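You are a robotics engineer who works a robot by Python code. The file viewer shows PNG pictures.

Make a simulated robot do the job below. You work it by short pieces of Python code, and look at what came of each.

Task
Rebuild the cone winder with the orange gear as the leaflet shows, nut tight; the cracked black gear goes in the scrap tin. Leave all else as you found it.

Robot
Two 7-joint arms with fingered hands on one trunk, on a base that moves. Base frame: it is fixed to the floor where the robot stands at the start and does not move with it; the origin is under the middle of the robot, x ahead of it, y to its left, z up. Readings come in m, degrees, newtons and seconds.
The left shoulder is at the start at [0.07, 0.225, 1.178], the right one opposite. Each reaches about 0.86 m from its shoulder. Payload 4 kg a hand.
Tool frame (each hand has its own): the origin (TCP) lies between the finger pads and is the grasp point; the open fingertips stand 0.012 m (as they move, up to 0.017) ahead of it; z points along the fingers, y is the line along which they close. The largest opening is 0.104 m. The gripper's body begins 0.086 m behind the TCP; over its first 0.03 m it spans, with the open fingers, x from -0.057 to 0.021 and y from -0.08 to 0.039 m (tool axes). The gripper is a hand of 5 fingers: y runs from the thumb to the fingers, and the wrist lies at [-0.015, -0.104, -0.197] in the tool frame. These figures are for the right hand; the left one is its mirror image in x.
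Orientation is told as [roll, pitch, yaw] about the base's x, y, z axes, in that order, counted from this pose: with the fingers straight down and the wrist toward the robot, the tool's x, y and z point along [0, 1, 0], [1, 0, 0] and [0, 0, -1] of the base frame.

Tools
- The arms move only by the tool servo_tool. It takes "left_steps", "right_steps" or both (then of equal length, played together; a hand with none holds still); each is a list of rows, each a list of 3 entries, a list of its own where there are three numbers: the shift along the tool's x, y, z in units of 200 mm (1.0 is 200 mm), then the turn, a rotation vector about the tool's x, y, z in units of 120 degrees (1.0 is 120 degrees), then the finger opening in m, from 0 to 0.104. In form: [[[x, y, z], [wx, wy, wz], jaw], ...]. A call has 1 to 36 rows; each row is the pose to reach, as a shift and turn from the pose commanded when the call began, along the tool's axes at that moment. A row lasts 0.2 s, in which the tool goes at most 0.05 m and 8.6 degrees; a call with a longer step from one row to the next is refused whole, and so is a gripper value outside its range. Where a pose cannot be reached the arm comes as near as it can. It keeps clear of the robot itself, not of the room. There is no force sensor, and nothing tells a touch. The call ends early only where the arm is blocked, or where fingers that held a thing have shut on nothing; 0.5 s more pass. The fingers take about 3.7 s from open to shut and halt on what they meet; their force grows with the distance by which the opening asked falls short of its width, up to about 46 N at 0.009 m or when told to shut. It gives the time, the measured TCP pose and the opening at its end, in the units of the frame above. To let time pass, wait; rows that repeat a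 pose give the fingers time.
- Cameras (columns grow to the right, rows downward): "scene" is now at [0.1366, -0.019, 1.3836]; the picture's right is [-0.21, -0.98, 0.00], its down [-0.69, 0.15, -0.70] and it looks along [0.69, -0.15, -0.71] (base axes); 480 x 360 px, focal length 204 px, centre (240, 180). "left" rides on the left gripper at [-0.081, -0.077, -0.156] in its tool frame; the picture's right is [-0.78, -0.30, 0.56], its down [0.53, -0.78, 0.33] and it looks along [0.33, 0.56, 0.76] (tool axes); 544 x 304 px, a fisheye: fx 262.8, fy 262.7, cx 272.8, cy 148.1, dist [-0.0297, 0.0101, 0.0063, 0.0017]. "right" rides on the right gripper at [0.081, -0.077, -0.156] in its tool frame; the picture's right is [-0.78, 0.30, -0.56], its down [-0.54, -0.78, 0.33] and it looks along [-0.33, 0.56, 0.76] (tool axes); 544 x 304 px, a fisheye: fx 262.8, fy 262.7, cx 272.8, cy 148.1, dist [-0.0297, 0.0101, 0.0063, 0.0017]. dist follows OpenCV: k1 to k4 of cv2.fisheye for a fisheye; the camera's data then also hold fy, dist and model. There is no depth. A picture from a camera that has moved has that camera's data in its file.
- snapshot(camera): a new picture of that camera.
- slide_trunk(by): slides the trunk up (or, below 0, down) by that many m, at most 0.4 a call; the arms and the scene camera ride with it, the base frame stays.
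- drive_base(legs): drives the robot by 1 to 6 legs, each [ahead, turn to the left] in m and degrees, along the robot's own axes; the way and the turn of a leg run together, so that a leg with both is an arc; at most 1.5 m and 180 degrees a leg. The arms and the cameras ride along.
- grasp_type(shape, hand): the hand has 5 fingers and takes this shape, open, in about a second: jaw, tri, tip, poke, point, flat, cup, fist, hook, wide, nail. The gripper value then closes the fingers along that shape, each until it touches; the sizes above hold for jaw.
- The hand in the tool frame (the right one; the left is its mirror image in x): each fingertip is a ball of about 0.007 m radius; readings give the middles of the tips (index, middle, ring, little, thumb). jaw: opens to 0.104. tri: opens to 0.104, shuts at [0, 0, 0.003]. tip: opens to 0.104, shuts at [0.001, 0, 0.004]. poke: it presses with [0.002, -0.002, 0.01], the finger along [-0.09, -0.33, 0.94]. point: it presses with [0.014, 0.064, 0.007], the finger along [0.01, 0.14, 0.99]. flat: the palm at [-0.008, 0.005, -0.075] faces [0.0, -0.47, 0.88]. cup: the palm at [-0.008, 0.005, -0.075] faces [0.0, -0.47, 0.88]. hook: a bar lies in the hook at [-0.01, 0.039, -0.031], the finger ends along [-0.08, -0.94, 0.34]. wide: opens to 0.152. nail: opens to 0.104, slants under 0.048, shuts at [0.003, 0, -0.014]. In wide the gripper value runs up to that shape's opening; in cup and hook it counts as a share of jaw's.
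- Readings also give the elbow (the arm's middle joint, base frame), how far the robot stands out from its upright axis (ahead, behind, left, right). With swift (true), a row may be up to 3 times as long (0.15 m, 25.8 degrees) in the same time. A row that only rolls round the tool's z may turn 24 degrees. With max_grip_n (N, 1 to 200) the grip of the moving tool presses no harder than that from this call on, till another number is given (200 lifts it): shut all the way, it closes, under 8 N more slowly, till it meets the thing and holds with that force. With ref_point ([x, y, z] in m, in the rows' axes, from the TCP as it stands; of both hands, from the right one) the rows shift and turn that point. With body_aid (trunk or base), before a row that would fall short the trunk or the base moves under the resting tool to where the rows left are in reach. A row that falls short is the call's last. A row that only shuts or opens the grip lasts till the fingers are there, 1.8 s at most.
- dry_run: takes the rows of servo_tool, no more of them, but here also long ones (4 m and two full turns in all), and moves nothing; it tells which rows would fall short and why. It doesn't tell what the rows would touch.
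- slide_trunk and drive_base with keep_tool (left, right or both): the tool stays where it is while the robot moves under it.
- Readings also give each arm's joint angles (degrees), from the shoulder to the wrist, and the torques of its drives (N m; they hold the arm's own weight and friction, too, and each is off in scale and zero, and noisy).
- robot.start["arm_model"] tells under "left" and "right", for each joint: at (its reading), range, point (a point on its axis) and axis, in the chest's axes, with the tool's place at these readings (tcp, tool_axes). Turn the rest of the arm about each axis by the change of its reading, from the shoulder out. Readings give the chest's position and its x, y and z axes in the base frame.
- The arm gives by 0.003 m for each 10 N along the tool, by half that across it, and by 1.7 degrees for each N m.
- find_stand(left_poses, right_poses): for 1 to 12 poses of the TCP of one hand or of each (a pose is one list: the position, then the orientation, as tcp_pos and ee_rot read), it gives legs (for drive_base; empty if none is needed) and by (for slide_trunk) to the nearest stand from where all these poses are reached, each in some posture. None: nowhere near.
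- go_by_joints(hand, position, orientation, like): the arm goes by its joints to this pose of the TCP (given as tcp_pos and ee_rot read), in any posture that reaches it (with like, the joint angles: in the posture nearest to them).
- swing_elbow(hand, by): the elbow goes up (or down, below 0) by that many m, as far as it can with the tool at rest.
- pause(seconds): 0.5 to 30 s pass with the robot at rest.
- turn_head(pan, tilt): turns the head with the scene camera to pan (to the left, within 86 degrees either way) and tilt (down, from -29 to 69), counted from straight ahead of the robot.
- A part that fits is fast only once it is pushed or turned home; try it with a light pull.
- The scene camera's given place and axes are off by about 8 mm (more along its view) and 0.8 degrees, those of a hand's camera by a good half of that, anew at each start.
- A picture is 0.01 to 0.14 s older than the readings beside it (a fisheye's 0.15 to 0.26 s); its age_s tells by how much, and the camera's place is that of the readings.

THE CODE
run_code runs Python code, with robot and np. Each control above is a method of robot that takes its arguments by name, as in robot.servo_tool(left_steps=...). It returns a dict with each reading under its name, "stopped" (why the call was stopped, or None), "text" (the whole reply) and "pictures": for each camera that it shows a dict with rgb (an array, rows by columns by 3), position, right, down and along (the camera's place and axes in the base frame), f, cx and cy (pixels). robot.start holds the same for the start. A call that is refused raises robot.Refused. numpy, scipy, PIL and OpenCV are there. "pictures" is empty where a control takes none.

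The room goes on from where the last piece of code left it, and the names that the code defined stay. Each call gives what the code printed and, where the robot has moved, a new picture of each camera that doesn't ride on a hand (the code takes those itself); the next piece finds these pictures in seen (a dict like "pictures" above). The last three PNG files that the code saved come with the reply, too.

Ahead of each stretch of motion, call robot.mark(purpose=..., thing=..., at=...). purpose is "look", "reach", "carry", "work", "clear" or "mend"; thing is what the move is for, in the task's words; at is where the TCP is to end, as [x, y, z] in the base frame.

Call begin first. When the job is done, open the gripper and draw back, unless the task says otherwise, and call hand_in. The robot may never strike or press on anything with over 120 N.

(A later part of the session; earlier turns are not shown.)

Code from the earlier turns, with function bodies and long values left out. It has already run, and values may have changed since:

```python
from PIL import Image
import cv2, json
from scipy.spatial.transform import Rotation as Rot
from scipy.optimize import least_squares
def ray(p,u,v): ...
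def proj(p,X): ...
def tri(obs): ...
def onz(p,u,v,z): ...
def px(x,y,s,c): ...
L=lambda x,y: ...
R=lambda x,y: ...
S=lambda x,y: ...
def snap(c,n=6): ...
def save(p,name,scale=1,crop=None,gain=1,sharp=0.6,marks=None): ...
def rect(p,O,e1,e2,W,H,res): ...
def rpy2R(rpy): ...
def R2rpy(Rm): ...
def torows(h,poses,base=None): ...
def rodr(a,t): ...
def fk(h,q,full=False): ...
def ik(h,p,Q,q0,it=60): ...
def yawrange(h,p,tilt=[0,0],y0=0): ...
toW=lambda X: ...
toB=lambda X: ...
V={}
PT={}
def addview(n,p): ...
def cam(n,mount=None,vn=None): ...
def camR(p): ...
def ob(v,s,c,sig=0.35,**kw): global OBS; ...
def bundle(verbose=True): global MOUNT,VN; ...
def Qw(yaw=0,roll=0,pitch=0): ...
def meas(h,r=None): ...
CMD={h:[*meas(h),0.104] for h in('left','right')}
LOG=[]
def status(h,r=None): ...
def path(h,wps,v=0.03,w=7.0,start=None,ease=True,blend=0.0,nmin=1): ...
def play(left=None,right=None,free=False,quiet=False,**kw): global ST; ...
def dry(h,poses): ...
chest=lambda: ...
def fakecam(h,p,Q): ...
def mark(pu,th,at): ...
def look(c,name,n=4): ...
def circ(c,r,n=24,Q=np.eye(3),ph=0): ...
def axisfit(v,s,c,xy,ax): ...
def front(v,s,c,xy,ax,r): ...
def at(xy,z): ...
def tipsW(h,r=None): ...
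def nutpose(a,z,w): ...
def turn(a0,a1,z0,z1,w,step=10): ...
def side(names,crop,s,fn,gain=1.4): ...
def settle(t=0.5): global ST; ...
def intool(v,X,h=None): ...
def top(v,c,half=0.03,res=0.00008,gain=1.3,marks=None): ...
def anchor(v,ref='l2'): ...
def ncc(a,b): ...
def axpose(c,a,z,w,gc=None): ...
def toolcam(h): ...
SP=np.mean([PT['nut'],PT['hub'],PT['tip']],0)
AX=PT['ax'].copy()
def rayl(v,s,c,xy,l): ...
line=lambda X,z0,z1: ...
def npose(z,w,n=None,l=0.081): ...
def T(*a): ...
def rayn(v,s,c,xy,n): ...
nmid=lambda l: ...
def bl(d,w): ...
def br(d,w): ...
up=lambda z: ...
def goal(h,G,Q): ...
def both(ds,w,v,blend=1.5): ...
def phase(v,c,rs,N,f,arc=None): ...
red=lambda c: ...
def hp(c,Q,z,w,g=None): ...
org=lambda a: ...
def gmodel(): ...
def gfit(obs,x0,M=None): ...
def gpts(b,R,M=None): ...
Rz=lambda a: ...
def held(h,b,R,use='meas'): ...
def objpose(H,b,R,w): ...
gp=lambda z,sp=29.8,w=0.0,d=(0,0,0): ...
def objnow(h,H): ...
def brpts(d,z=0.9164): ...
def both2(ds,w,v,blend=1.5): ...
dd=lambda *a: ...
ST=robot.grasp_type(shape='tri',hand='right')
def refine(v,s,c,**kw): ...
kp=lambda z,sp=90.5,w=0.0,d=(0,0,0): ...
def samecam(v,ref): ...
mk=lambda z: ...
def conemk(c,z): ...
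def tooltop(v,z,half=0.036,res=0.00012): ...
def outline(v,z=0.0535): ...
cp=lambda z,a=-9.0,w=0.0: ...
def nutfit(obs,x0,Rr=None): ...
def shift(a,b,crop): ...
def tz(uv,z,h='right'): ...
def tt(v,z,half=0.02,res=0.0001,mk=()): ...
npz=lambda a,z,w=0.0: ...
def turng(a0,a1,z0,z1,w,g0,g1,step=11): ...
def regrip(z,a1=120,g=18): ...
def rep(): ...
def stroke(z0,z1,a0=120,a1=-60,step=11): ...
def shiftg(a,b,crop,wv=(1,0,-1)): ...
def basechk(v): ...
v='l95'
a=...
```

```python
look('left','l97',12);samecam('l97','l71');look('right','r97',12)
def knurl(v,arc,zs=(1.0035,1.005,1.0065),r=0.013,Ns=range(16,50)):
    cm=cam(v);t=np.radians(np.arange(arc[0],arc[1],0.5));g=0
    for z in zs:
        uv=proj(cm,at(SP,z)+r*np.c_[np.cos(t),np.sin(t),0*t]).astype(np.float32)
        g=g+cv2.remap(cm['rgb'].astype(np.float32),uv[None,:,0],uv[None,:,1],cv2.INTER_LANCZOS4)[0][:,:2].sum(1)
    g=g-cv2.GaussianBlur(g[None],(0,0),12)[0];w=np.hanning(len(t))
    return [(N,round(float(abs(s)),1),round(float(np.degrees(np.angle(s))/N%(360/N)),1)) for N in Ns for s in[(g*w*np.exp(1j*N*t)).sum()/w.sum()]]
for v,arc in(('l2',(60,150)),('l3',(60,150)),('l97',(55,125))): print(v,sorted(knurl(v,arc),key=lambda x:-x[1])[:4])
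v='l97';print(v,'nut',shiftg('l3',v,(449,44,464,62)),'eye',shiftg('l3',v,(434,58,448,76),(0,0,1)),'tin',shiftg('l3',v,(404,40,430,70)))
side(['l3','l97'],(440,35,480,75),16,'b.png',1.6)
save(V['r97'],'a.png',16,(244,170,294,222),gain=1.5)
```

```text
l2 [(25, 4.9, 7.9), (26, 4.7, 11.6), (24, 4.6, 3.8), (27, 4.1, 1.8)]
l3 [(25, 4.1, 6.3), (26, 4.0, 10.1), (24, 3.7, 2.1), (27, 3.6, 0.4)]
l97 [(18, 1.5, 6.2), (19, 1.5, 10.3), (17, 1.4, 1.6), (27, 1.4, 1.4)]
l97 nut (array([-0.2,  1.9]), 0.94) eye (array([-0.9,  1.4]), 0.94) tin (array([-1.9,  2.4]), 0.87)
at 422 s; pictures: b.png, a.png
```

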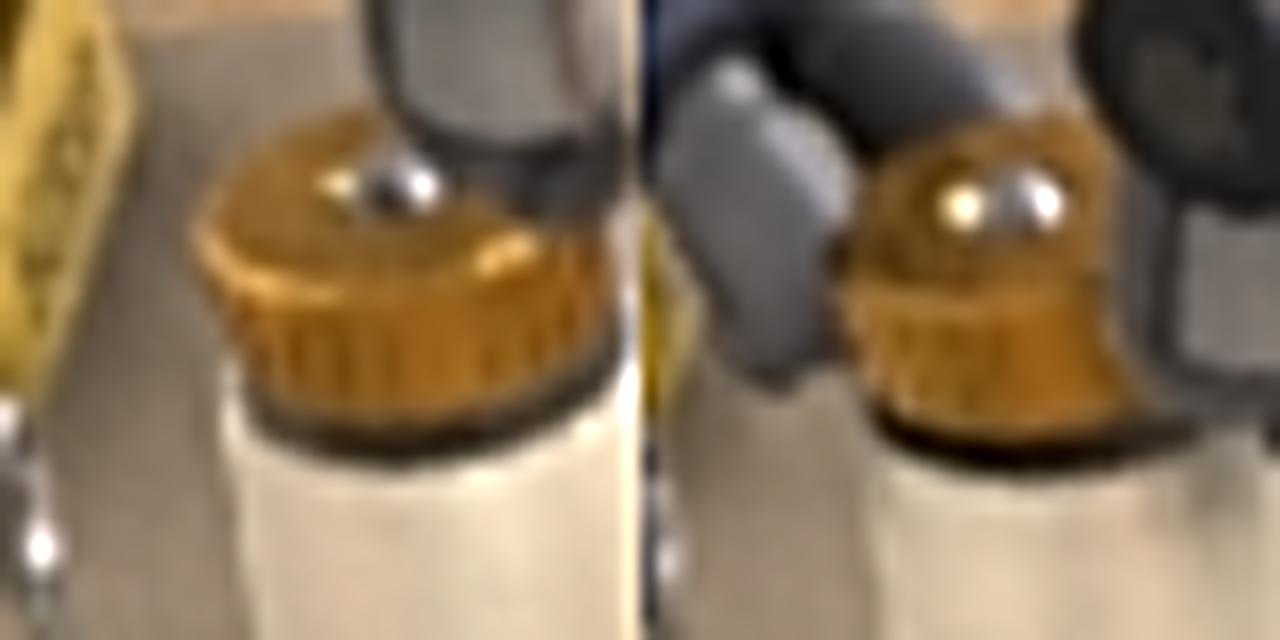

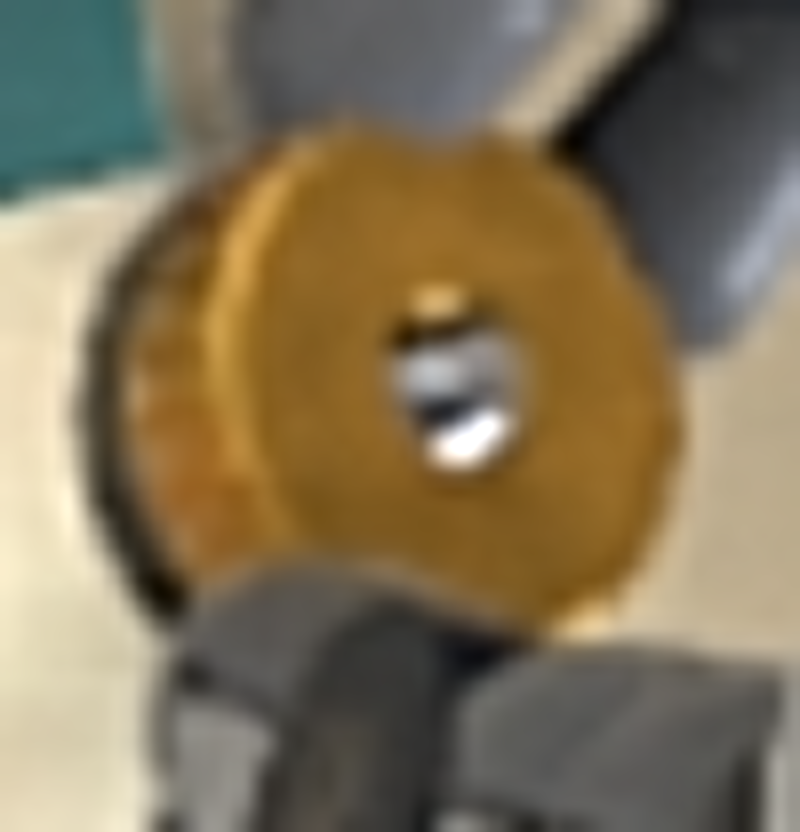

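```python
regrip(1.012,a1=75,g=34);settle(0.5);rep()
look('right','k0',6);look('left','kl0',6);samecam('kl0','l71')
a=75;ks=['k0']
for i,b in enumerate((55,35,15),1):
    stroke(1.012,1.012,a,b,7);a=b
    look('right','k%d'%i,6);look('left','kl%d'%i,6);samecam('kl%d'%i,'l71');ks.append('k%d'%i)
    f=np.array(ST['right_fingertips']);bc=basechk('kl%d'%i);print('   base',bc)
    if abs(f[4,0])>0.004 or np.abs(bc).max()>1.5: break
side(ks,(240,160,300,230),6,'a.png',1.5)
side(['kl'+k[1:] for k in ks],(435,25,495,80),6,'b.png',1.6)
```

```text
t 427.0 yaw 74.9 z 1.0113 err [ 1.1  0.6 -0.7] w 0.013 tips xy [[6.7, 17.1], [-10.9, 11.6], [0.8, -17.4]] tau [14.51, -1.03, 7.33, -1.57, 0.82, 0.21, 0.07]
t 428.4 yaw 55.0 z 1.0105 err [ 2.7  6.6 -1.5] w 0.0086 tips xy [[6.2, 2.5], [-9.2, 9.6], [-5.0, 4.3]] tau [14.54, 1.32, 6.24, -1.06, 0.88, -0.86, -0.03]
   base [[7.2, -0.7], [4.1, -4.2], [2.8, -0.5]]
at 428 s; pictures: scene, a.png, b.png
```

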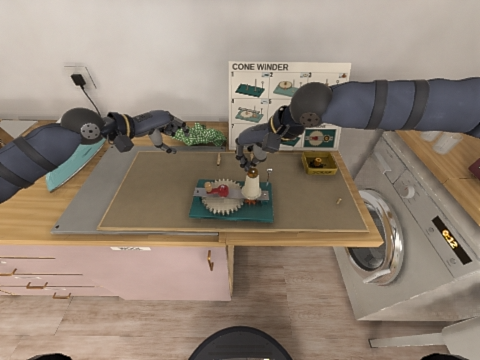

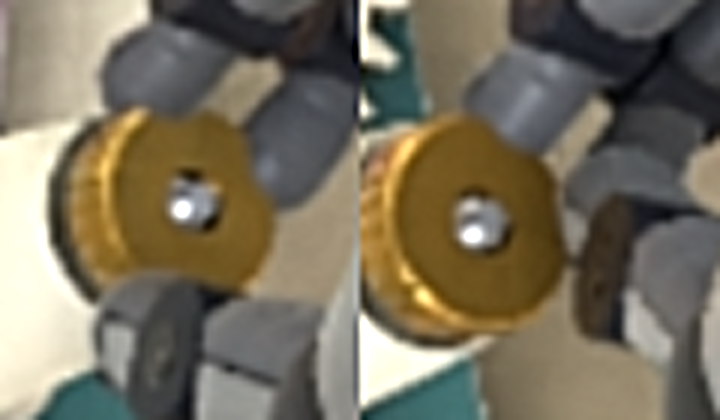

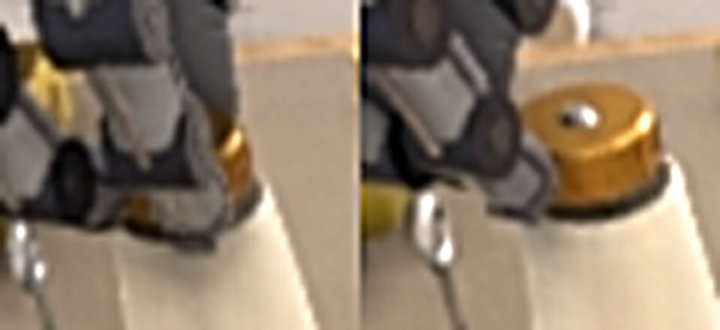

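```python
look('right','r98',4);look('left','l98',4);samecam('l98','l71');look('scene','s98',4)
side(['l96','l98'],(360,0,544,304),3,'b.png',1.4)
save(V['r98'],'a.png',3,(80,40,420,304),gain=1.2,marks=proj(cam('r98'),np.r_[tipsW('right')[[0,1,4]],[PT[k] for k in('bBL','bFL','bBR','bFR','eyeb','pinL','pinR','tip')]]))
u=proj(cam('s98'),at(SP,0.96)).astype(int);save(V['s98'],'c.png',8,(u[0]-75,u[1]-50,u[0]+45,u[1]+50),gain=1.3)
status('right');print(ST['right_fingertips'])
```

```text
right t 428.4 pos [0.7345 0.027  1.0105] rpy [-0.1 -0.6 55. ] err mm [ 2.7  6.6 -1.5] rot [ 0.4 -0.4 -0. ] w 0.0086 stopped None 
   q [107.1, 35.5, -105.2, 109.7, 87.1, -45.0, 23.5] tau [14.54, 1.32, 6.24, -1.06, 0.88, -0.86, -0.03]
[[0.0062, 0.0025, 0.0014], [-0.0092, 0.0096, 0.0021], [-0.0248, -0.0034, -0.067], [-0.0372, -0.0045, -0.0704], [-0.005, 0.0043, -0.0039]]
at 428 s; pictures: b.png, a.png, c.png
```

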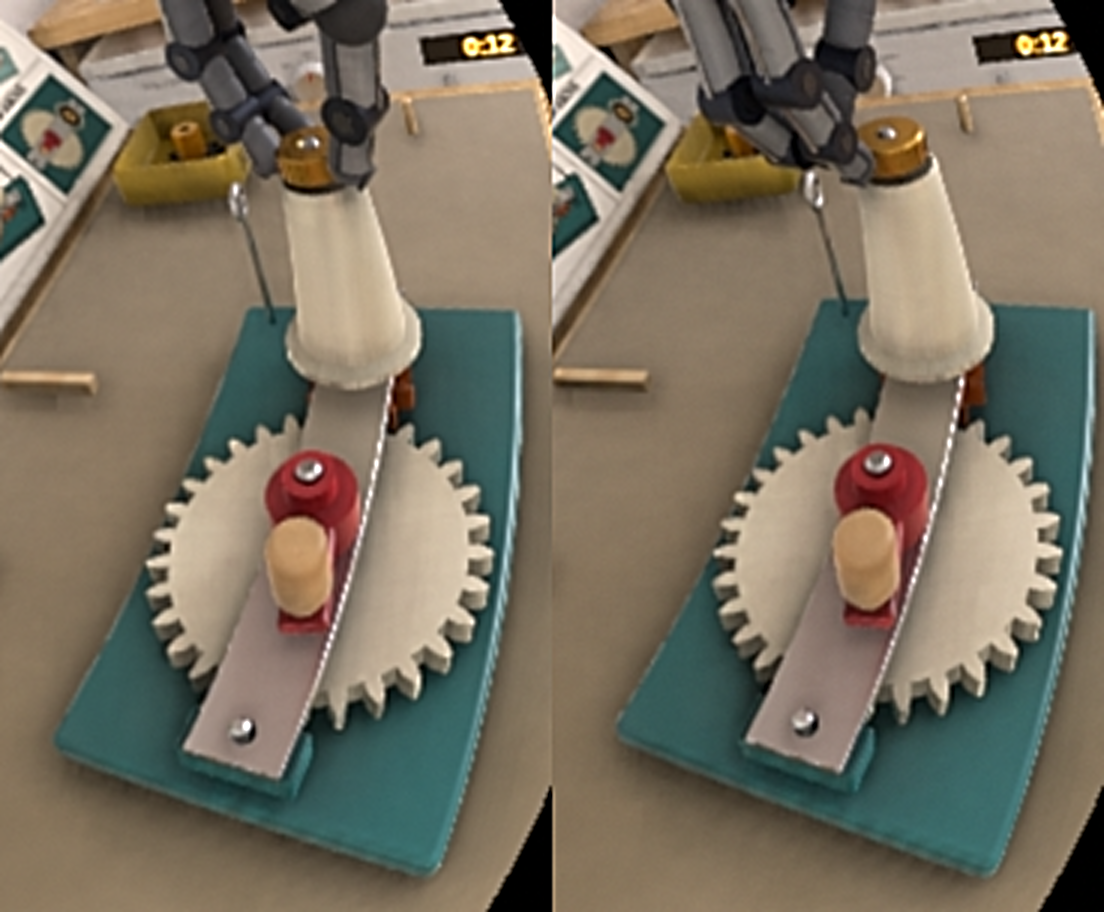

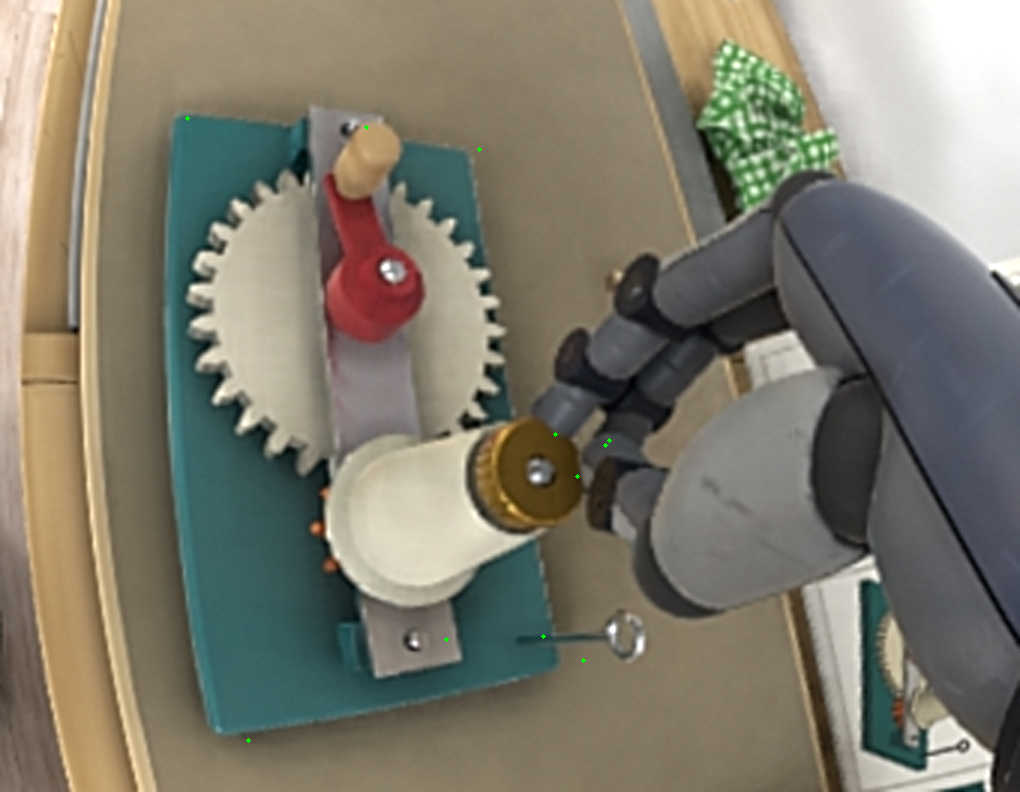

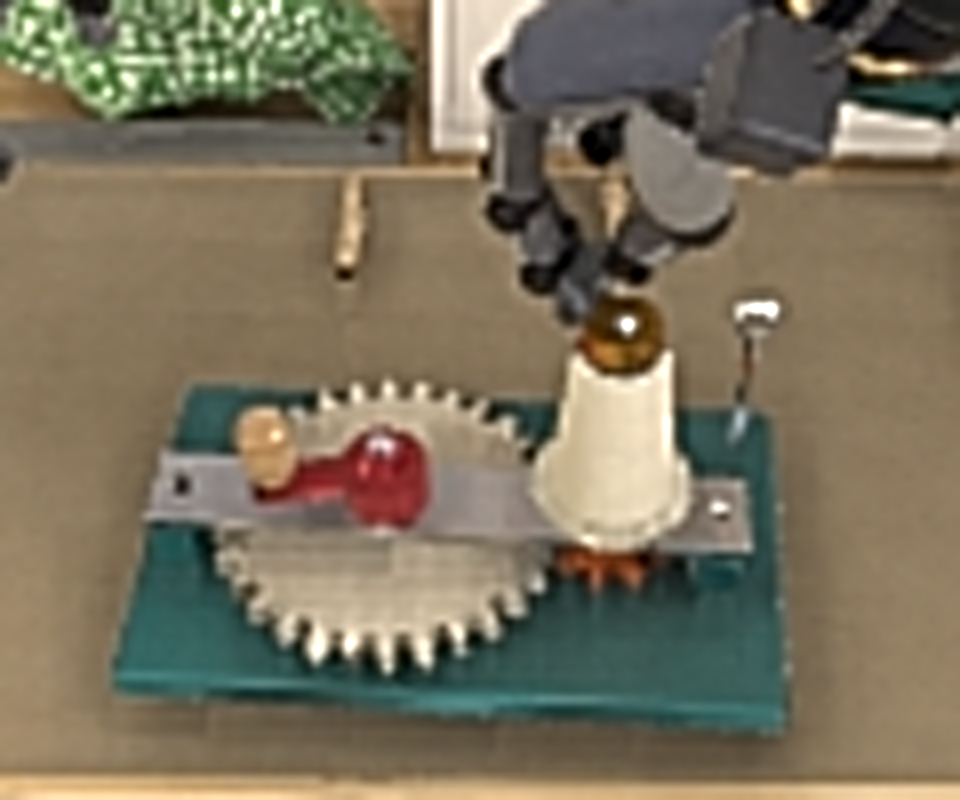

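```python
p,Q,_=CMD['right']
p1=p+Q@[-0.008,0.010,0]
mark('mend','nut',p1+up(0.02))
play(right=path('right',[(p1,Q,0.0),(p1+up(0.012),Q,0.016),(p1+up(0.02),Q,0.042)],v=0.006,blend=0.5),max_grip_n=20)
settle(0.8);look('right','r99',6);look('left','l99',6);samecam('l99','l71');print(ST['right_fingertips'],ST['right_width'])
keys=('bBL','bFL','bBR','bFR','eyeb','pinL','pinR','tip','ax')
save(V['r99'],'a.png',4,(100,60,330,304),gain=1.2,marks=proj(cam('r99'),[PT[k] for k in keys]))
save(V['l99'],'b.png',4,(360,20,544,304),gain=1.4,marks=proj(cam('l99'),[PT[k] for k in keys]))
```

```text
right t 430.8 pos [0.7456 0.0242 1.0319] rpy [-0.  -0.2 54.9] err mm [ 1.4  0.2 -0.1] rot [ 0.2 -0.1 -0.1] w 0.0401 stopped None 
   q [108.5, 34.3, -104.0, 106.4, 92.0, -47.0, 19.7] tau [14.55, -0.25, 7.39, -3.27, -0.16, 0.78, -0.05]
[[0.0096, 0.0278, 0.0045], [-0.0085, 0.0281, 0.0044], [-0.0249, -0.0068, -0.0553], [-0.0355, -0.0075, -0.062], [0.0, -0.0289, 0.0027]] 0.0403
at 432 s; pictures: scene, a.png, b.png
```

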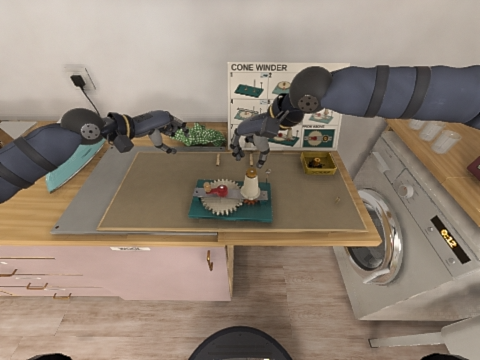

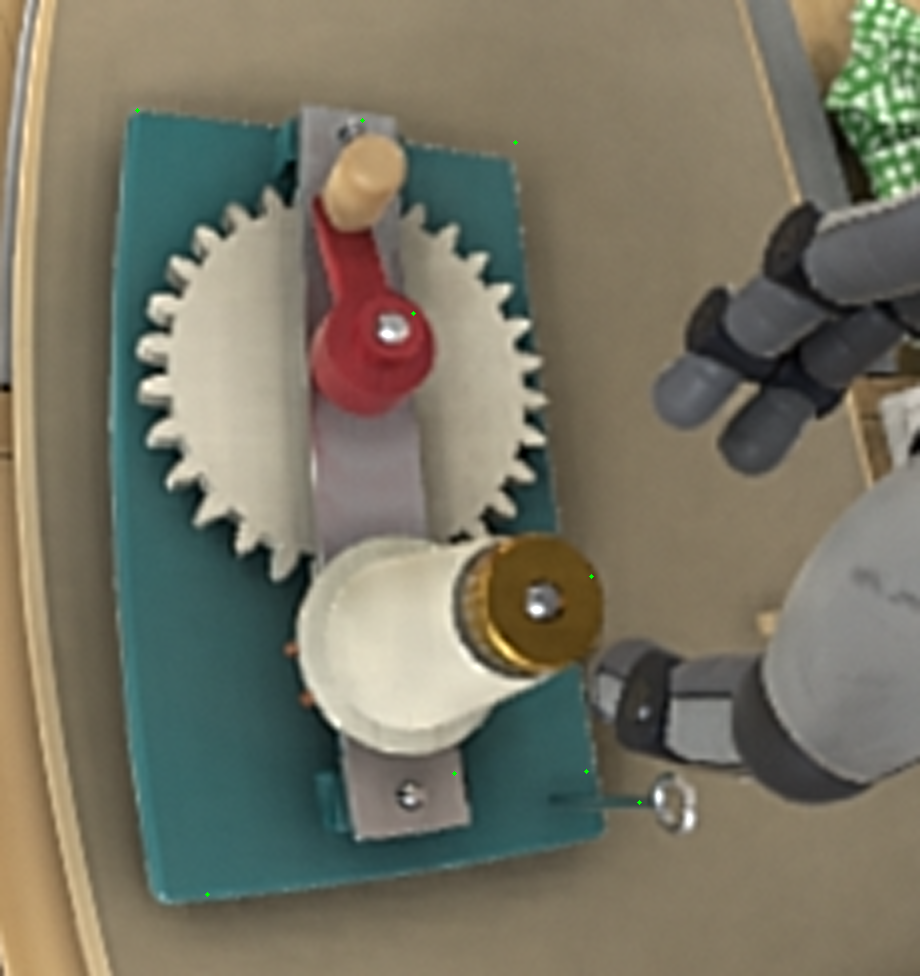

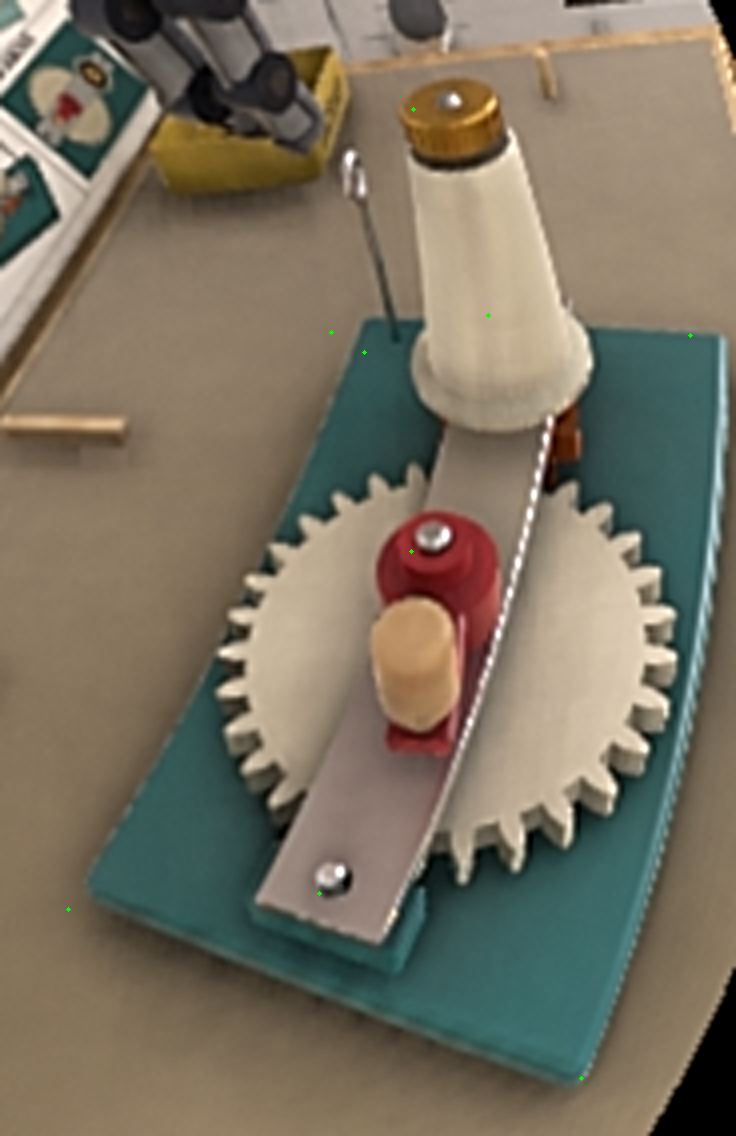

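```python
a=('r99',4,(100,60));b=('l99',4,(360,20))
N={}
for k,p_,q_ in[('tip',(542,599),(451,101)),('ax',(392,329),(433,537)),('bBL',(514,159),(88,884)),('bFL',(130,112),(583,1078)),('bFR',(163,897),(723,335)),('bBR',(604,833),(365,319)),('eyeb',(551,799),(396,340)),('pinL',(350,130),(331,876)),('knob',(376,163),(411,640))]:
    N[k],r_=T((*a,p_),(*b,q_));print(k,N[k],(N[k]-PT[k]).round(4),r_)
print(onz(cam('r99'),*px(542,599,4,(100,60)),1.0125))
save(np.concatenate([V['l2']['rgb'][30:72,443:487],V['l99']['rgb'][28:70,451:495]],1),'b.png',15,gain=1.5)
```

```text
tip [0.7219 0.0182 1.0118] [-0.0104 -0.0031 -0.0007] [array([ 0.8, -0.1]), array([0.5, 0.2])]
ax [0.7275 0.0981 0.945 ] [-0.0056 -0.0046 -0.0002] [array([ 0.9, -0. ]), array([0.9, 0.4])]
bBL [0.8007 0.1831 0.8964] [-0.002  -0.008   0.0009] [array([ 0.1, -0. ]), array([0.1, 0. ])]
bFL [0.6631 0.1914 0.8941] [-0.0013 -0.0004 -0.0012] [array([0.6, 0.1]), array([0.8, 0.4])]
bFR [ 0.6512 -0.0403  0.8965] [-0.0119  0.0012  0.0011] [array([0.4, 0. ]), array([0.3, 0.1])]
bBR [ 0.7876 -0.049   0.8952] [-0.0137 -0.0069 -0.0001] [array([ 0.8, -0.1]), array([0.6, 0.3])]
eyeb [ 0.7716 -0.0339  0.8972] [-0.0127 -0.0061  0.0001] [array([ 1. , -0.1]), array([0.7, 0.3])]
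pinL [0.7309 0.1736 0.9208] [-0.0028 -0.0041  0.0003] [array([ 1.2, -0. ]), array([1.5, 0.8])]
knob [0.7218 0.1387 0.9603] [-0.0114 -0.0044 -0.0007] [array([ 0.6, -0. ]), array([0.7, 0.3])]
[0.7209 0.0181 1.0125]
at 432 s; pictures: b.png
```

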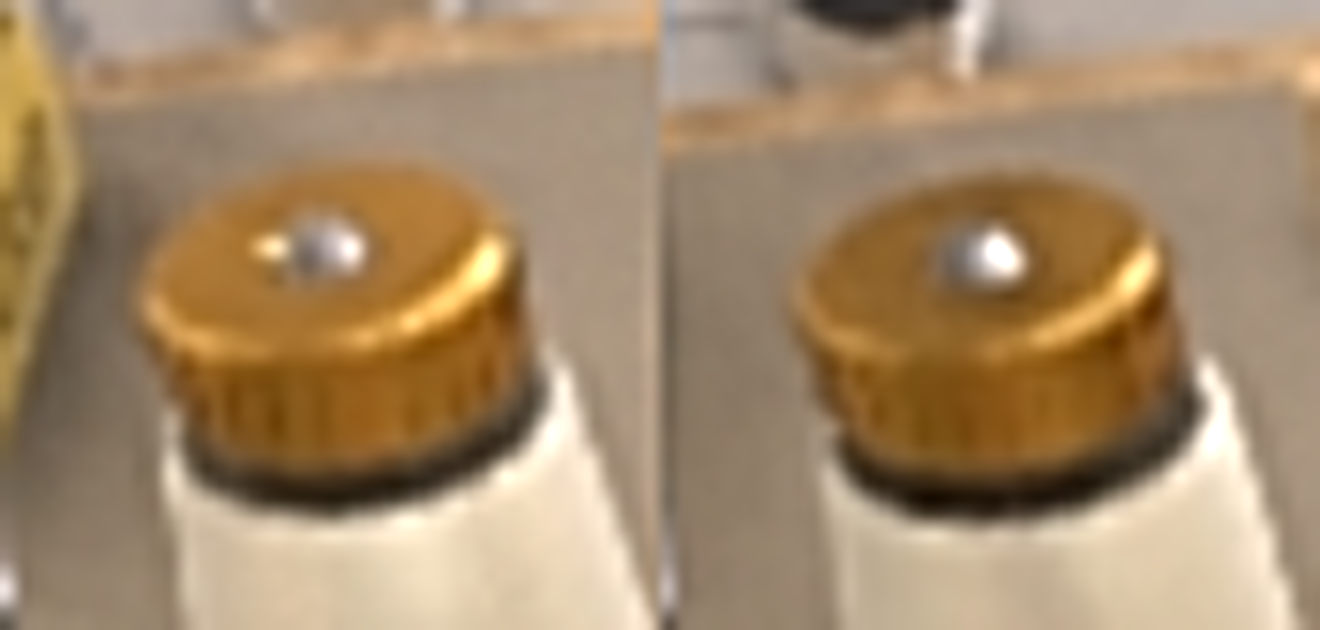

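```python
AM=robot.start['arm_model']['right']
def wrist(q):
    R=np.eye(3);t=np.zeros(3);ax=[];pt=[]
    for j in range(7):
        a=R@np.array(AM['axis'][j]);p=R@np.array(AM['point'][j])+t;ax.append(a);pt.append(p)
        D=Rot.from_rotvec(a*np.radians(q[j]-AM['at'][j])).as_matrix();R=D@R;t=D@(t-p)+p
    tcp=R@np.array(AM['tcp'])+t;Qt=R@np.array(AM['tool_axes']).T
    return np.array(ax)@Qt,(np.array(pt)-tcp)@Qt,np.array([0,0,-1.])@Qt
rows=[l[1] for l in LOG if 'right_joint torques' in l[1]]
Z=[wrist(r['right_joint angles']) for r in rows];TAU=np.array([r['right_joint torques'] for r in rows])
def gm(x,z): return np.array([-z[0][j]@np.cross(x[:3],z[2]) for j in(4,5,6)])*np.r_[1,x[6:8]]+x[3:6]
s=least_squares(lambda x:np.r_[np.concatenate([(gm(x,z)-t[4:])/[.15,.15,.06] for z,t in zip(Z,TAU)]),(x[6:8]-1)/0.05],np.r_[0,0.5,1,0,0,0,1,1],loss='soft_l1');xg=s.x;print(xg,np.std(s.fun[:-2].reshape(-1,3),0),Z[0][1][4:])
def tq(r):
    z=wrist(r['right_joint angles']);d=np.array(r['right_joint torques'][4:])-gm(xg,z)
    # unknown: fx, fy (on the nut), tz ; fz by prior
    A=np.array([np.r_[np.cross(z[0][j],np.array([0,0.001,0.004])-z[1][j]),z[0][j][2]] for j in(4,5,6)])/np.array([.15,.15,.05])[:,None]
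    A=np.r_[A,np.diag([1/6,1/6,1/3,1/2])];return np.linalg.lstsq(A,np.r_[d/[.15,.15,.05],0,0,0,0],rcond=None)[0]
for r in rows:
    if 15<r['clock']<36 or r['clock']>394: print(r['clock'],R2rpy(meas('right',r)[1])[2].round(),r['right_width'],tq(r).round(2))
print('r5',tq(V['r5']['st']).round(2),'r96',tq(V['r96']['st']).round(2))
```

```text
[ 0.0198  0.7976  1.0263 -0.0092  0.0505  0.0073  0.8845  0.9994] [1.5095 1.7258 0.9277] [[-0.15   -0.2527 -0.2624]
 [-0.015  -0.1044 -0.1972]
 [-0.015  -0.0713 -0.1533]]
17.9 -60.0 0.0195 [ 0.31 -2.2   0.28 -0.04]
19.7 -20.0 0.0179 [ 2.75 -0.7   0.04 -0.37]
22.0 40.0 0.0186 [ 2.42 -0.46  0.02  0.06]
24.2 120.0 0.0169 [ 3.66  0.03 -0.07 -0.02]
27.9 -60.0 0.0464 [-0.52  0.28 -0.03 -0.02]
34.1 120.0 0.0175 [ 3.99 -2.36  0.23  0.02]
395.6 -60.0 0.0171 [ 0.74 -0.46  0.05 -0.  ]
399.8 120.0 0.0433 [ 0.25  0.03 -0.01  0.  ]
401.7 120.0 0.0181 [ 0.65 -0.73  0.08  0.06]
403.8 50.0 0.0169 [-0.56 -0.21  0.04  0.12]
405.2 10.0 0.0168 [-0.51  0.23 -0.02  0.02]
406.6 -25.0 0.0168 [ 0.06  0.36 -0.05  0.07]
407.9 -60.0 0.0168 [-0.28 -0.81  0.11  0.1 ]
412.1 120.0 0.0415 [ 0.31  0.03 -0.01 -0.01]
413.8 120.0 0.0168 [ 0.97 -0.42  0.04  0.  ]
415.4 85.0 0.0164 [ 0.41 -1.23  0.15 -0.02]
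416.9 55.0 0.0164 [-0.55 -2.97  0.4   0.01]
418.3 25.0 0.0157 [-1.57 -0.63  0.11  0.01]
419.8 -5.0 0.0158 [-3.16 -1.57  0.26  0.05]
421.2 -35.0 0.0157 [-2.33 -0.33  0.09  0.1 ]
424.8 75.0 0.0406 [-0.03 -0.44  0.06  0.03]
426.5 75.0 0.0124 [-0.45 -2.24  0.3   0.07]
428.4 55.0 0.0086 [ 3.19 -9.54  1.19 -0.05]
430.8 55.0 0.0401 [ 0.24  0.09 -0.02 -0.1 ]
r5 [ 2.75 -0.7   0.04 -0.37] r96 [-1.64 -0.25  0.06  0.03]
at 432 s; pictures: none, as the robot has not moved
```

```python
SP0=SP.copy();AX0=AX.copy()
SP=np.array([0.7217,0.0181,SP0[2]]);AX=np.array([0.7275,0.0985,AX0[2]])
mark('reach','nut',nutpose(70,1.0115,0)[0])
play(right=path('right',[nutpose(66,1.029,0.042),nutpose(70,1.0115,0.04)],v=[0.009,0.007],w=5,blend=0.7))
settle(0.5);look('right','r100',6);look('left','l100',6);samecam('l100','l71')
Image.fromarray(np.concatenate([tt('r100',0.0008,mk=(0.013,0.003)),tt('r8',0.0008,mk=(0.013,0.003)),tt('r5',-0.002,mk=(0.013,0.003))],1)).save('a.png')
```

```text
right t 433.4 pos [0.7199 0.0172 1.0115] rpy [-0.2 -0.2 69.8] err mm [-1.4  0.1  0. ] rot [ 0.1 -0.3 -0.2] w 0.0402 stopped None 
   q [104.2, 37.2, -102.1, 107.5, 100.6, -46.2, -1.8] tau [14.22, -0.45, 7.18, -2.97, -0.08, 0.83, 0.04]
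at 434 s; pictures: scene, a.png
```

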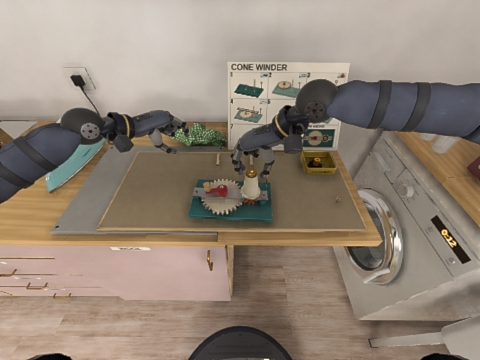

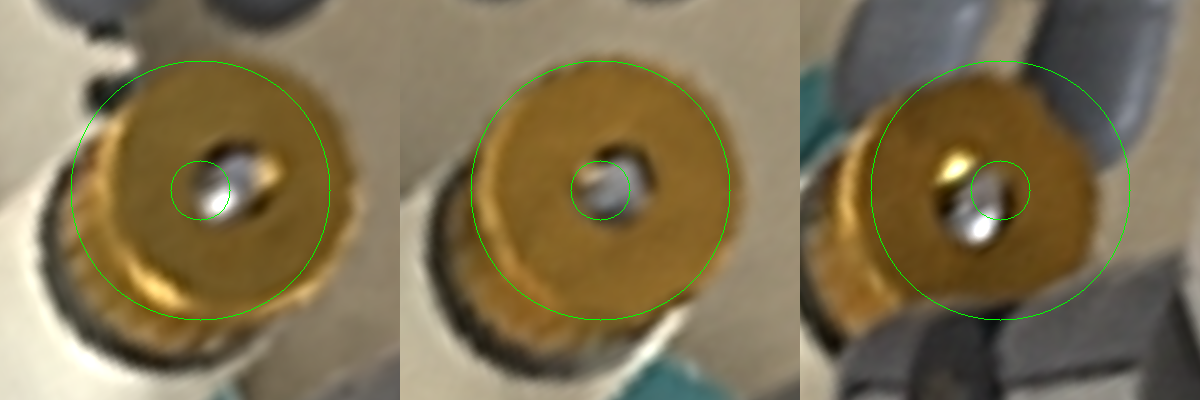

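```python
SP=np.array([0.7220,0.0180,SP0[2]]);g1=np.array([-0.0003,0.001,0]);g2=np.array([-0.0012,0.001,0])
WG=0.0125
mark('work','nut',nutpose(0,1.0115,0)[0])
p,Q,_=CMD['right'];play(right=[(p,Q,WG)],max_grip_n=22,quiet=True);settle(0.5);rep();print('   wrench',tq(ST).round(2))
look('right','k0',6);look('left','kl0',6);samecam('kl0','l71')
def basechk(v): return [shiftg('l100',v,c,(1,0,0))[0].tolist() for c in((445,94,459,108),(378,232,398,252),(494,276,512,294))]
a=70;ks=['k0']
for i,b in enumerate((55,40,25),1):
    play(right=turng(a,b,1.0115,1.0115,WG,g1 if i==1 else g2,g2,6),quiet=True);rep();a=b
    look('right','k%d'%i,6);look('left','kl%d'%i,6);samecam('kl%d'%i,'l71');ks.append('k%d'%i)
    f=np.array(ST['right_fingertips']);bc=basechk('kl%d'%i);w_=tq(ST);print('   base',bc,'wrench',w_.round(2))
    if abs(f[4,0])>0.003 or np.abs(bc).max()>1.5 or w_[3]>0.2: break
side(ks,(240,160,300,230),6,'a.png',1.5)
side(['kl'+k[1:] for k in ks],(445,25,505,80),6,'b.png',1.6)
```

```text
t 435.7 yaw 69.8 z 1.0117 err [-1.1  0.6  0.2] w 0.0171 tips xy [[9.1, 13.4], [-9.0, 17.4], [1.1, -15.5]] tau [15.18, -0.03, 7.24, -4.26, -0.33, 0.48, -0.13]
   wrench [-1.75 -1.32  0.21 -0.08]
t 437.1 yaw 55.1 z 1.0107 err [-1.6  1.7 -0.8] w 0.0165 tips xy [[9.7, 12.9], [-7.5, 18.2], [-2.3, -16.5]] tau [15.12, 0.18, 6.57, -3.85, -0.63, 0.18, 0.01]
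   base [[-0.2, -0.1], [-0.2, -0.3], [-0.7, -0.3]] wrench [-2.78 -1.04  0.19  0.13]
t 438.3 yaw 40.5 z 1.0117 err [-0.6  2.   0.2] w 0.016 tips xy [[8.8, 11.1], [-9.3, 18.2], [-2.3, -16.5]] tau [14.4, 0.95, 6.62, -4.65, -1.03, -0.22, -0.02]
   base [[-0.3, 0.0], [-0.6, -0.6], [-0.9, -0.4]] wrench [-4.09  0.38  0.03  0.13]
t 439.6 yaw 25.4 z 1.0114 err [-0.5  2.2 -0.1] w 0.017 tips xy [[9.8, 13.9], [-10.1, 16.8], [-3.2, -15.5]] tau [13.79, 0.86, 6.5, -3.41, -0.64, -0.27, 0.12]
   base [[-0.2, -0.1], [-0.1, -0.1], [-0.1, -0.2]] wrench [-1.83 -0.62  0.11  0.22]
at 440 s; pictures: scene, a.png, b.png
```

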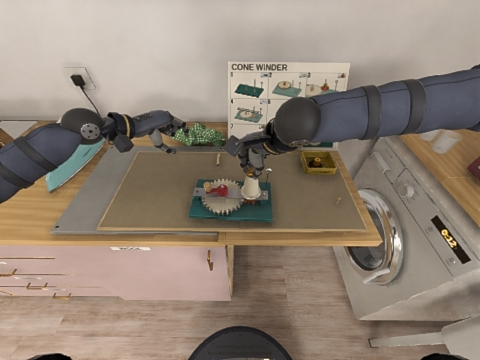

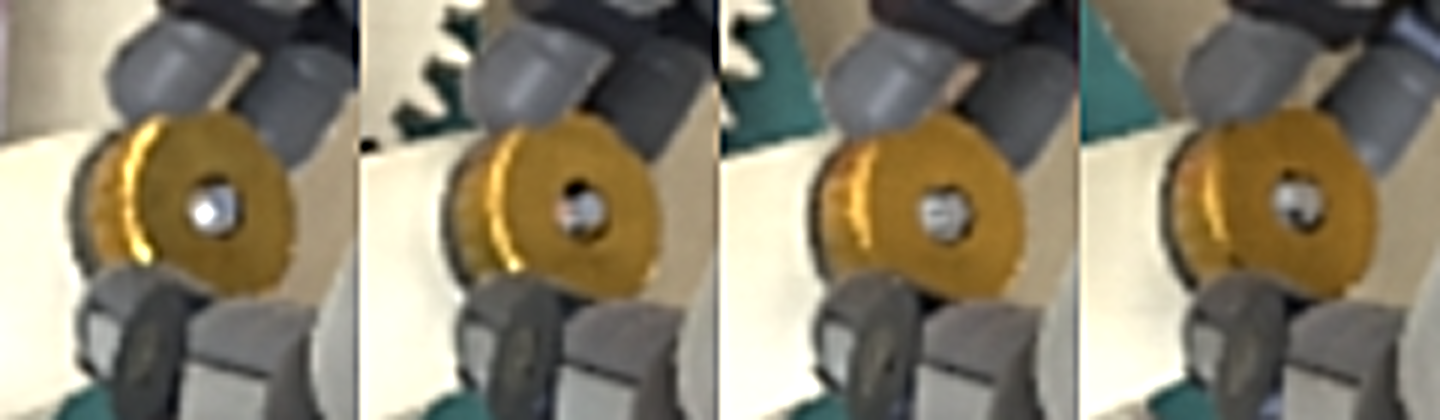

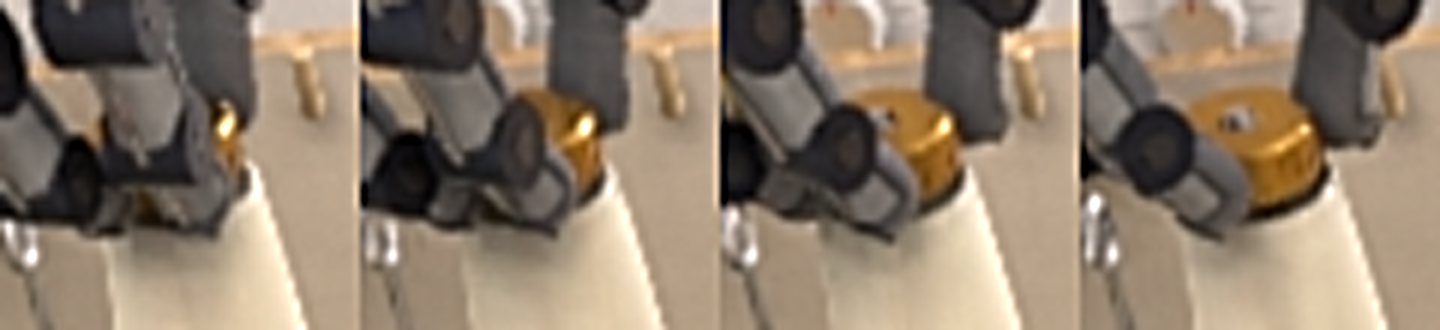

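```python
ks=['k3']
for i,b in enumerate((18,11,4),4):
    play(right=turng(a,b,1.0115,1.0115,WG,g2,g2,7),quiet=True);rep();a=b
    look('right','k%d'%i,8);look('left','kl%d'%i,8);samecam('kl%d'%i,'l71');ks.append('k%d'%i)
    f=np.array(ST['right_fingertips']);bc=basechk('kl%d'%i);w_=tq(ST);print('   base',bc,'wrench',w_.round(2))
    if abs(f[4,0])>0.005 or np.abs(bc).max()>1.5 or w_[3]>0.36: break
side(ks,(240,160,300,230),6,'a.png',1.5)
side(['kl'+k[1:] for k in ks],(458,34,494,68),10,'b.png',1.8)
for k in ks: print(k,knurl('kl'+k[1:],(100,165),Ns=(24,25)))
print(knurl('l99',(100,165),Ns=(24,25)))
```

```text
t 440.5 yaw 18.0 z 1.0121 err [2.8 6.3 0.6] w 0.0144 tips xy [[6.7, 8.5], [-9.3, 14.5], [11.8, 3.1]] tau [13.86, 2.35, 4.24, -2.72, 0.15, -1.81, -0.38]
   base [[0.1, -0.6], [0.1, -1.6], [0.1, -1.6]] wrench [-8.13 -6.59  1.01 -0.01]
k3 [(24, 1.0, 12.2), (25, 1.1, 3.3)]
k4 [(24, 2.3, 7.2), (25, 2.0, 11.9)]
[(24, 2.2, 5.6), (25, 1.8, 10.6)]
at 440 s; pictures: scene, a.png, b.png
```

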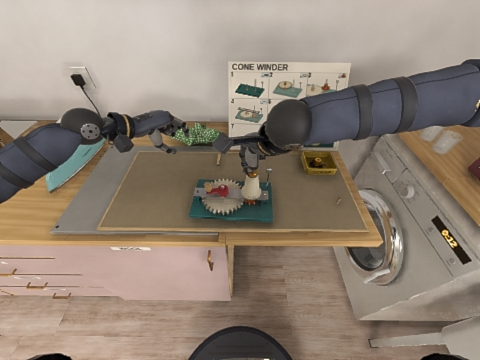

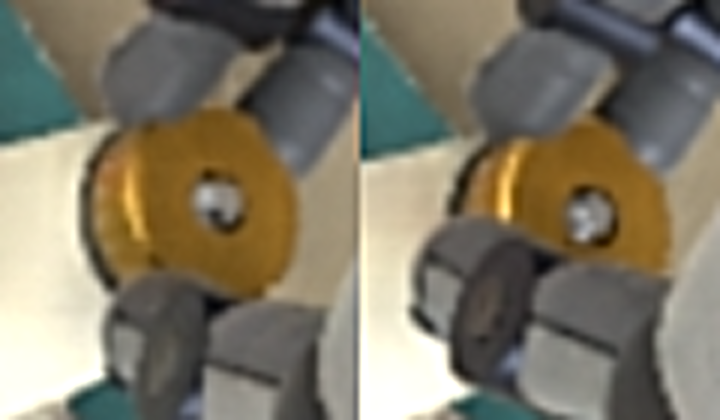

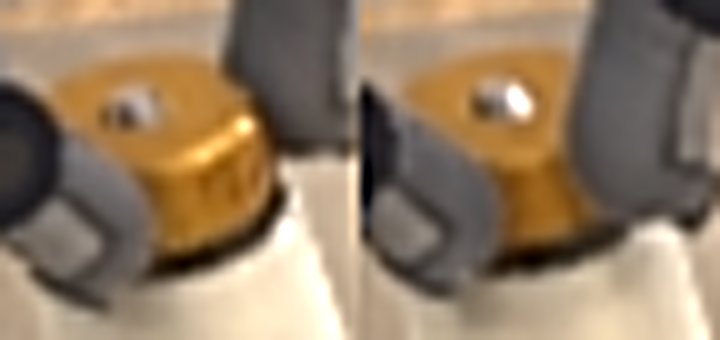

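```python
pm,_=meas('right');Q=CMD['right'][1]
p1=pm+Q@[0.003,0.0,0]
mark('mend','nut',p1+up(0.02))
play(right=[(0.5*(pm+CMD['right'][0]),Q,0.02),(pm,Q,0.027),(p1+up(0.001),Q,0.034),(p1+up(0.006),Q,0.041),(p1+up(0.014),Q,0.042),(p1+up(0.02),Q,0.042)])
settle(0.6);look('right','r101',8);look('left','l101',12);samecam('l101','l71');print(ST['right_fingertips'],ST['right_width'],basechk('l101'))
save(np.concatenate([V['l2']['rgb'][30:72,443:487],V['l99']['rgb'][28:70,451:495],V['l101']['rgb'][28:70,451:495]],1),'b.png',10,gain=1.5)
side(['l99','l101'],(360,0,544,304),3,'c.png',1.4)
save(V['r101'],'a.png',4,(100,60,350,304),gain=1.2,marks=proj(cam('r101'),list(N.values())))
```

```text
right t 442.2 pos [0.722  0.0275 1.0314] rpy [ 0.1  0.  18.1] err mm [-0.5 -0.5 -0.7] rot [0.1 0.  0.1] w 0.0416 stopped None 
   q [113.9, 27.7, -106.3, 116.7, 69.8, -65.0, 78.6] tau [13.69, 0.34, 6.87, -4.02, -0.67, 0.23, -0.03]
[[0.009, 0.0276, 0.0039], [-0.0086, 0.0272, 0.0039], [-0.0253, -0.0074, -0.0554], [-0.0359, -0.0083, -0.0611], [-0.0002, -0.0291, 0.0033]] 0.0416 [[-0.4, -0.1], [-0.9, 0.0], [-1.0, 0.2]]
at 443 s; pictures: scene, b.png, c.png, a.png
```

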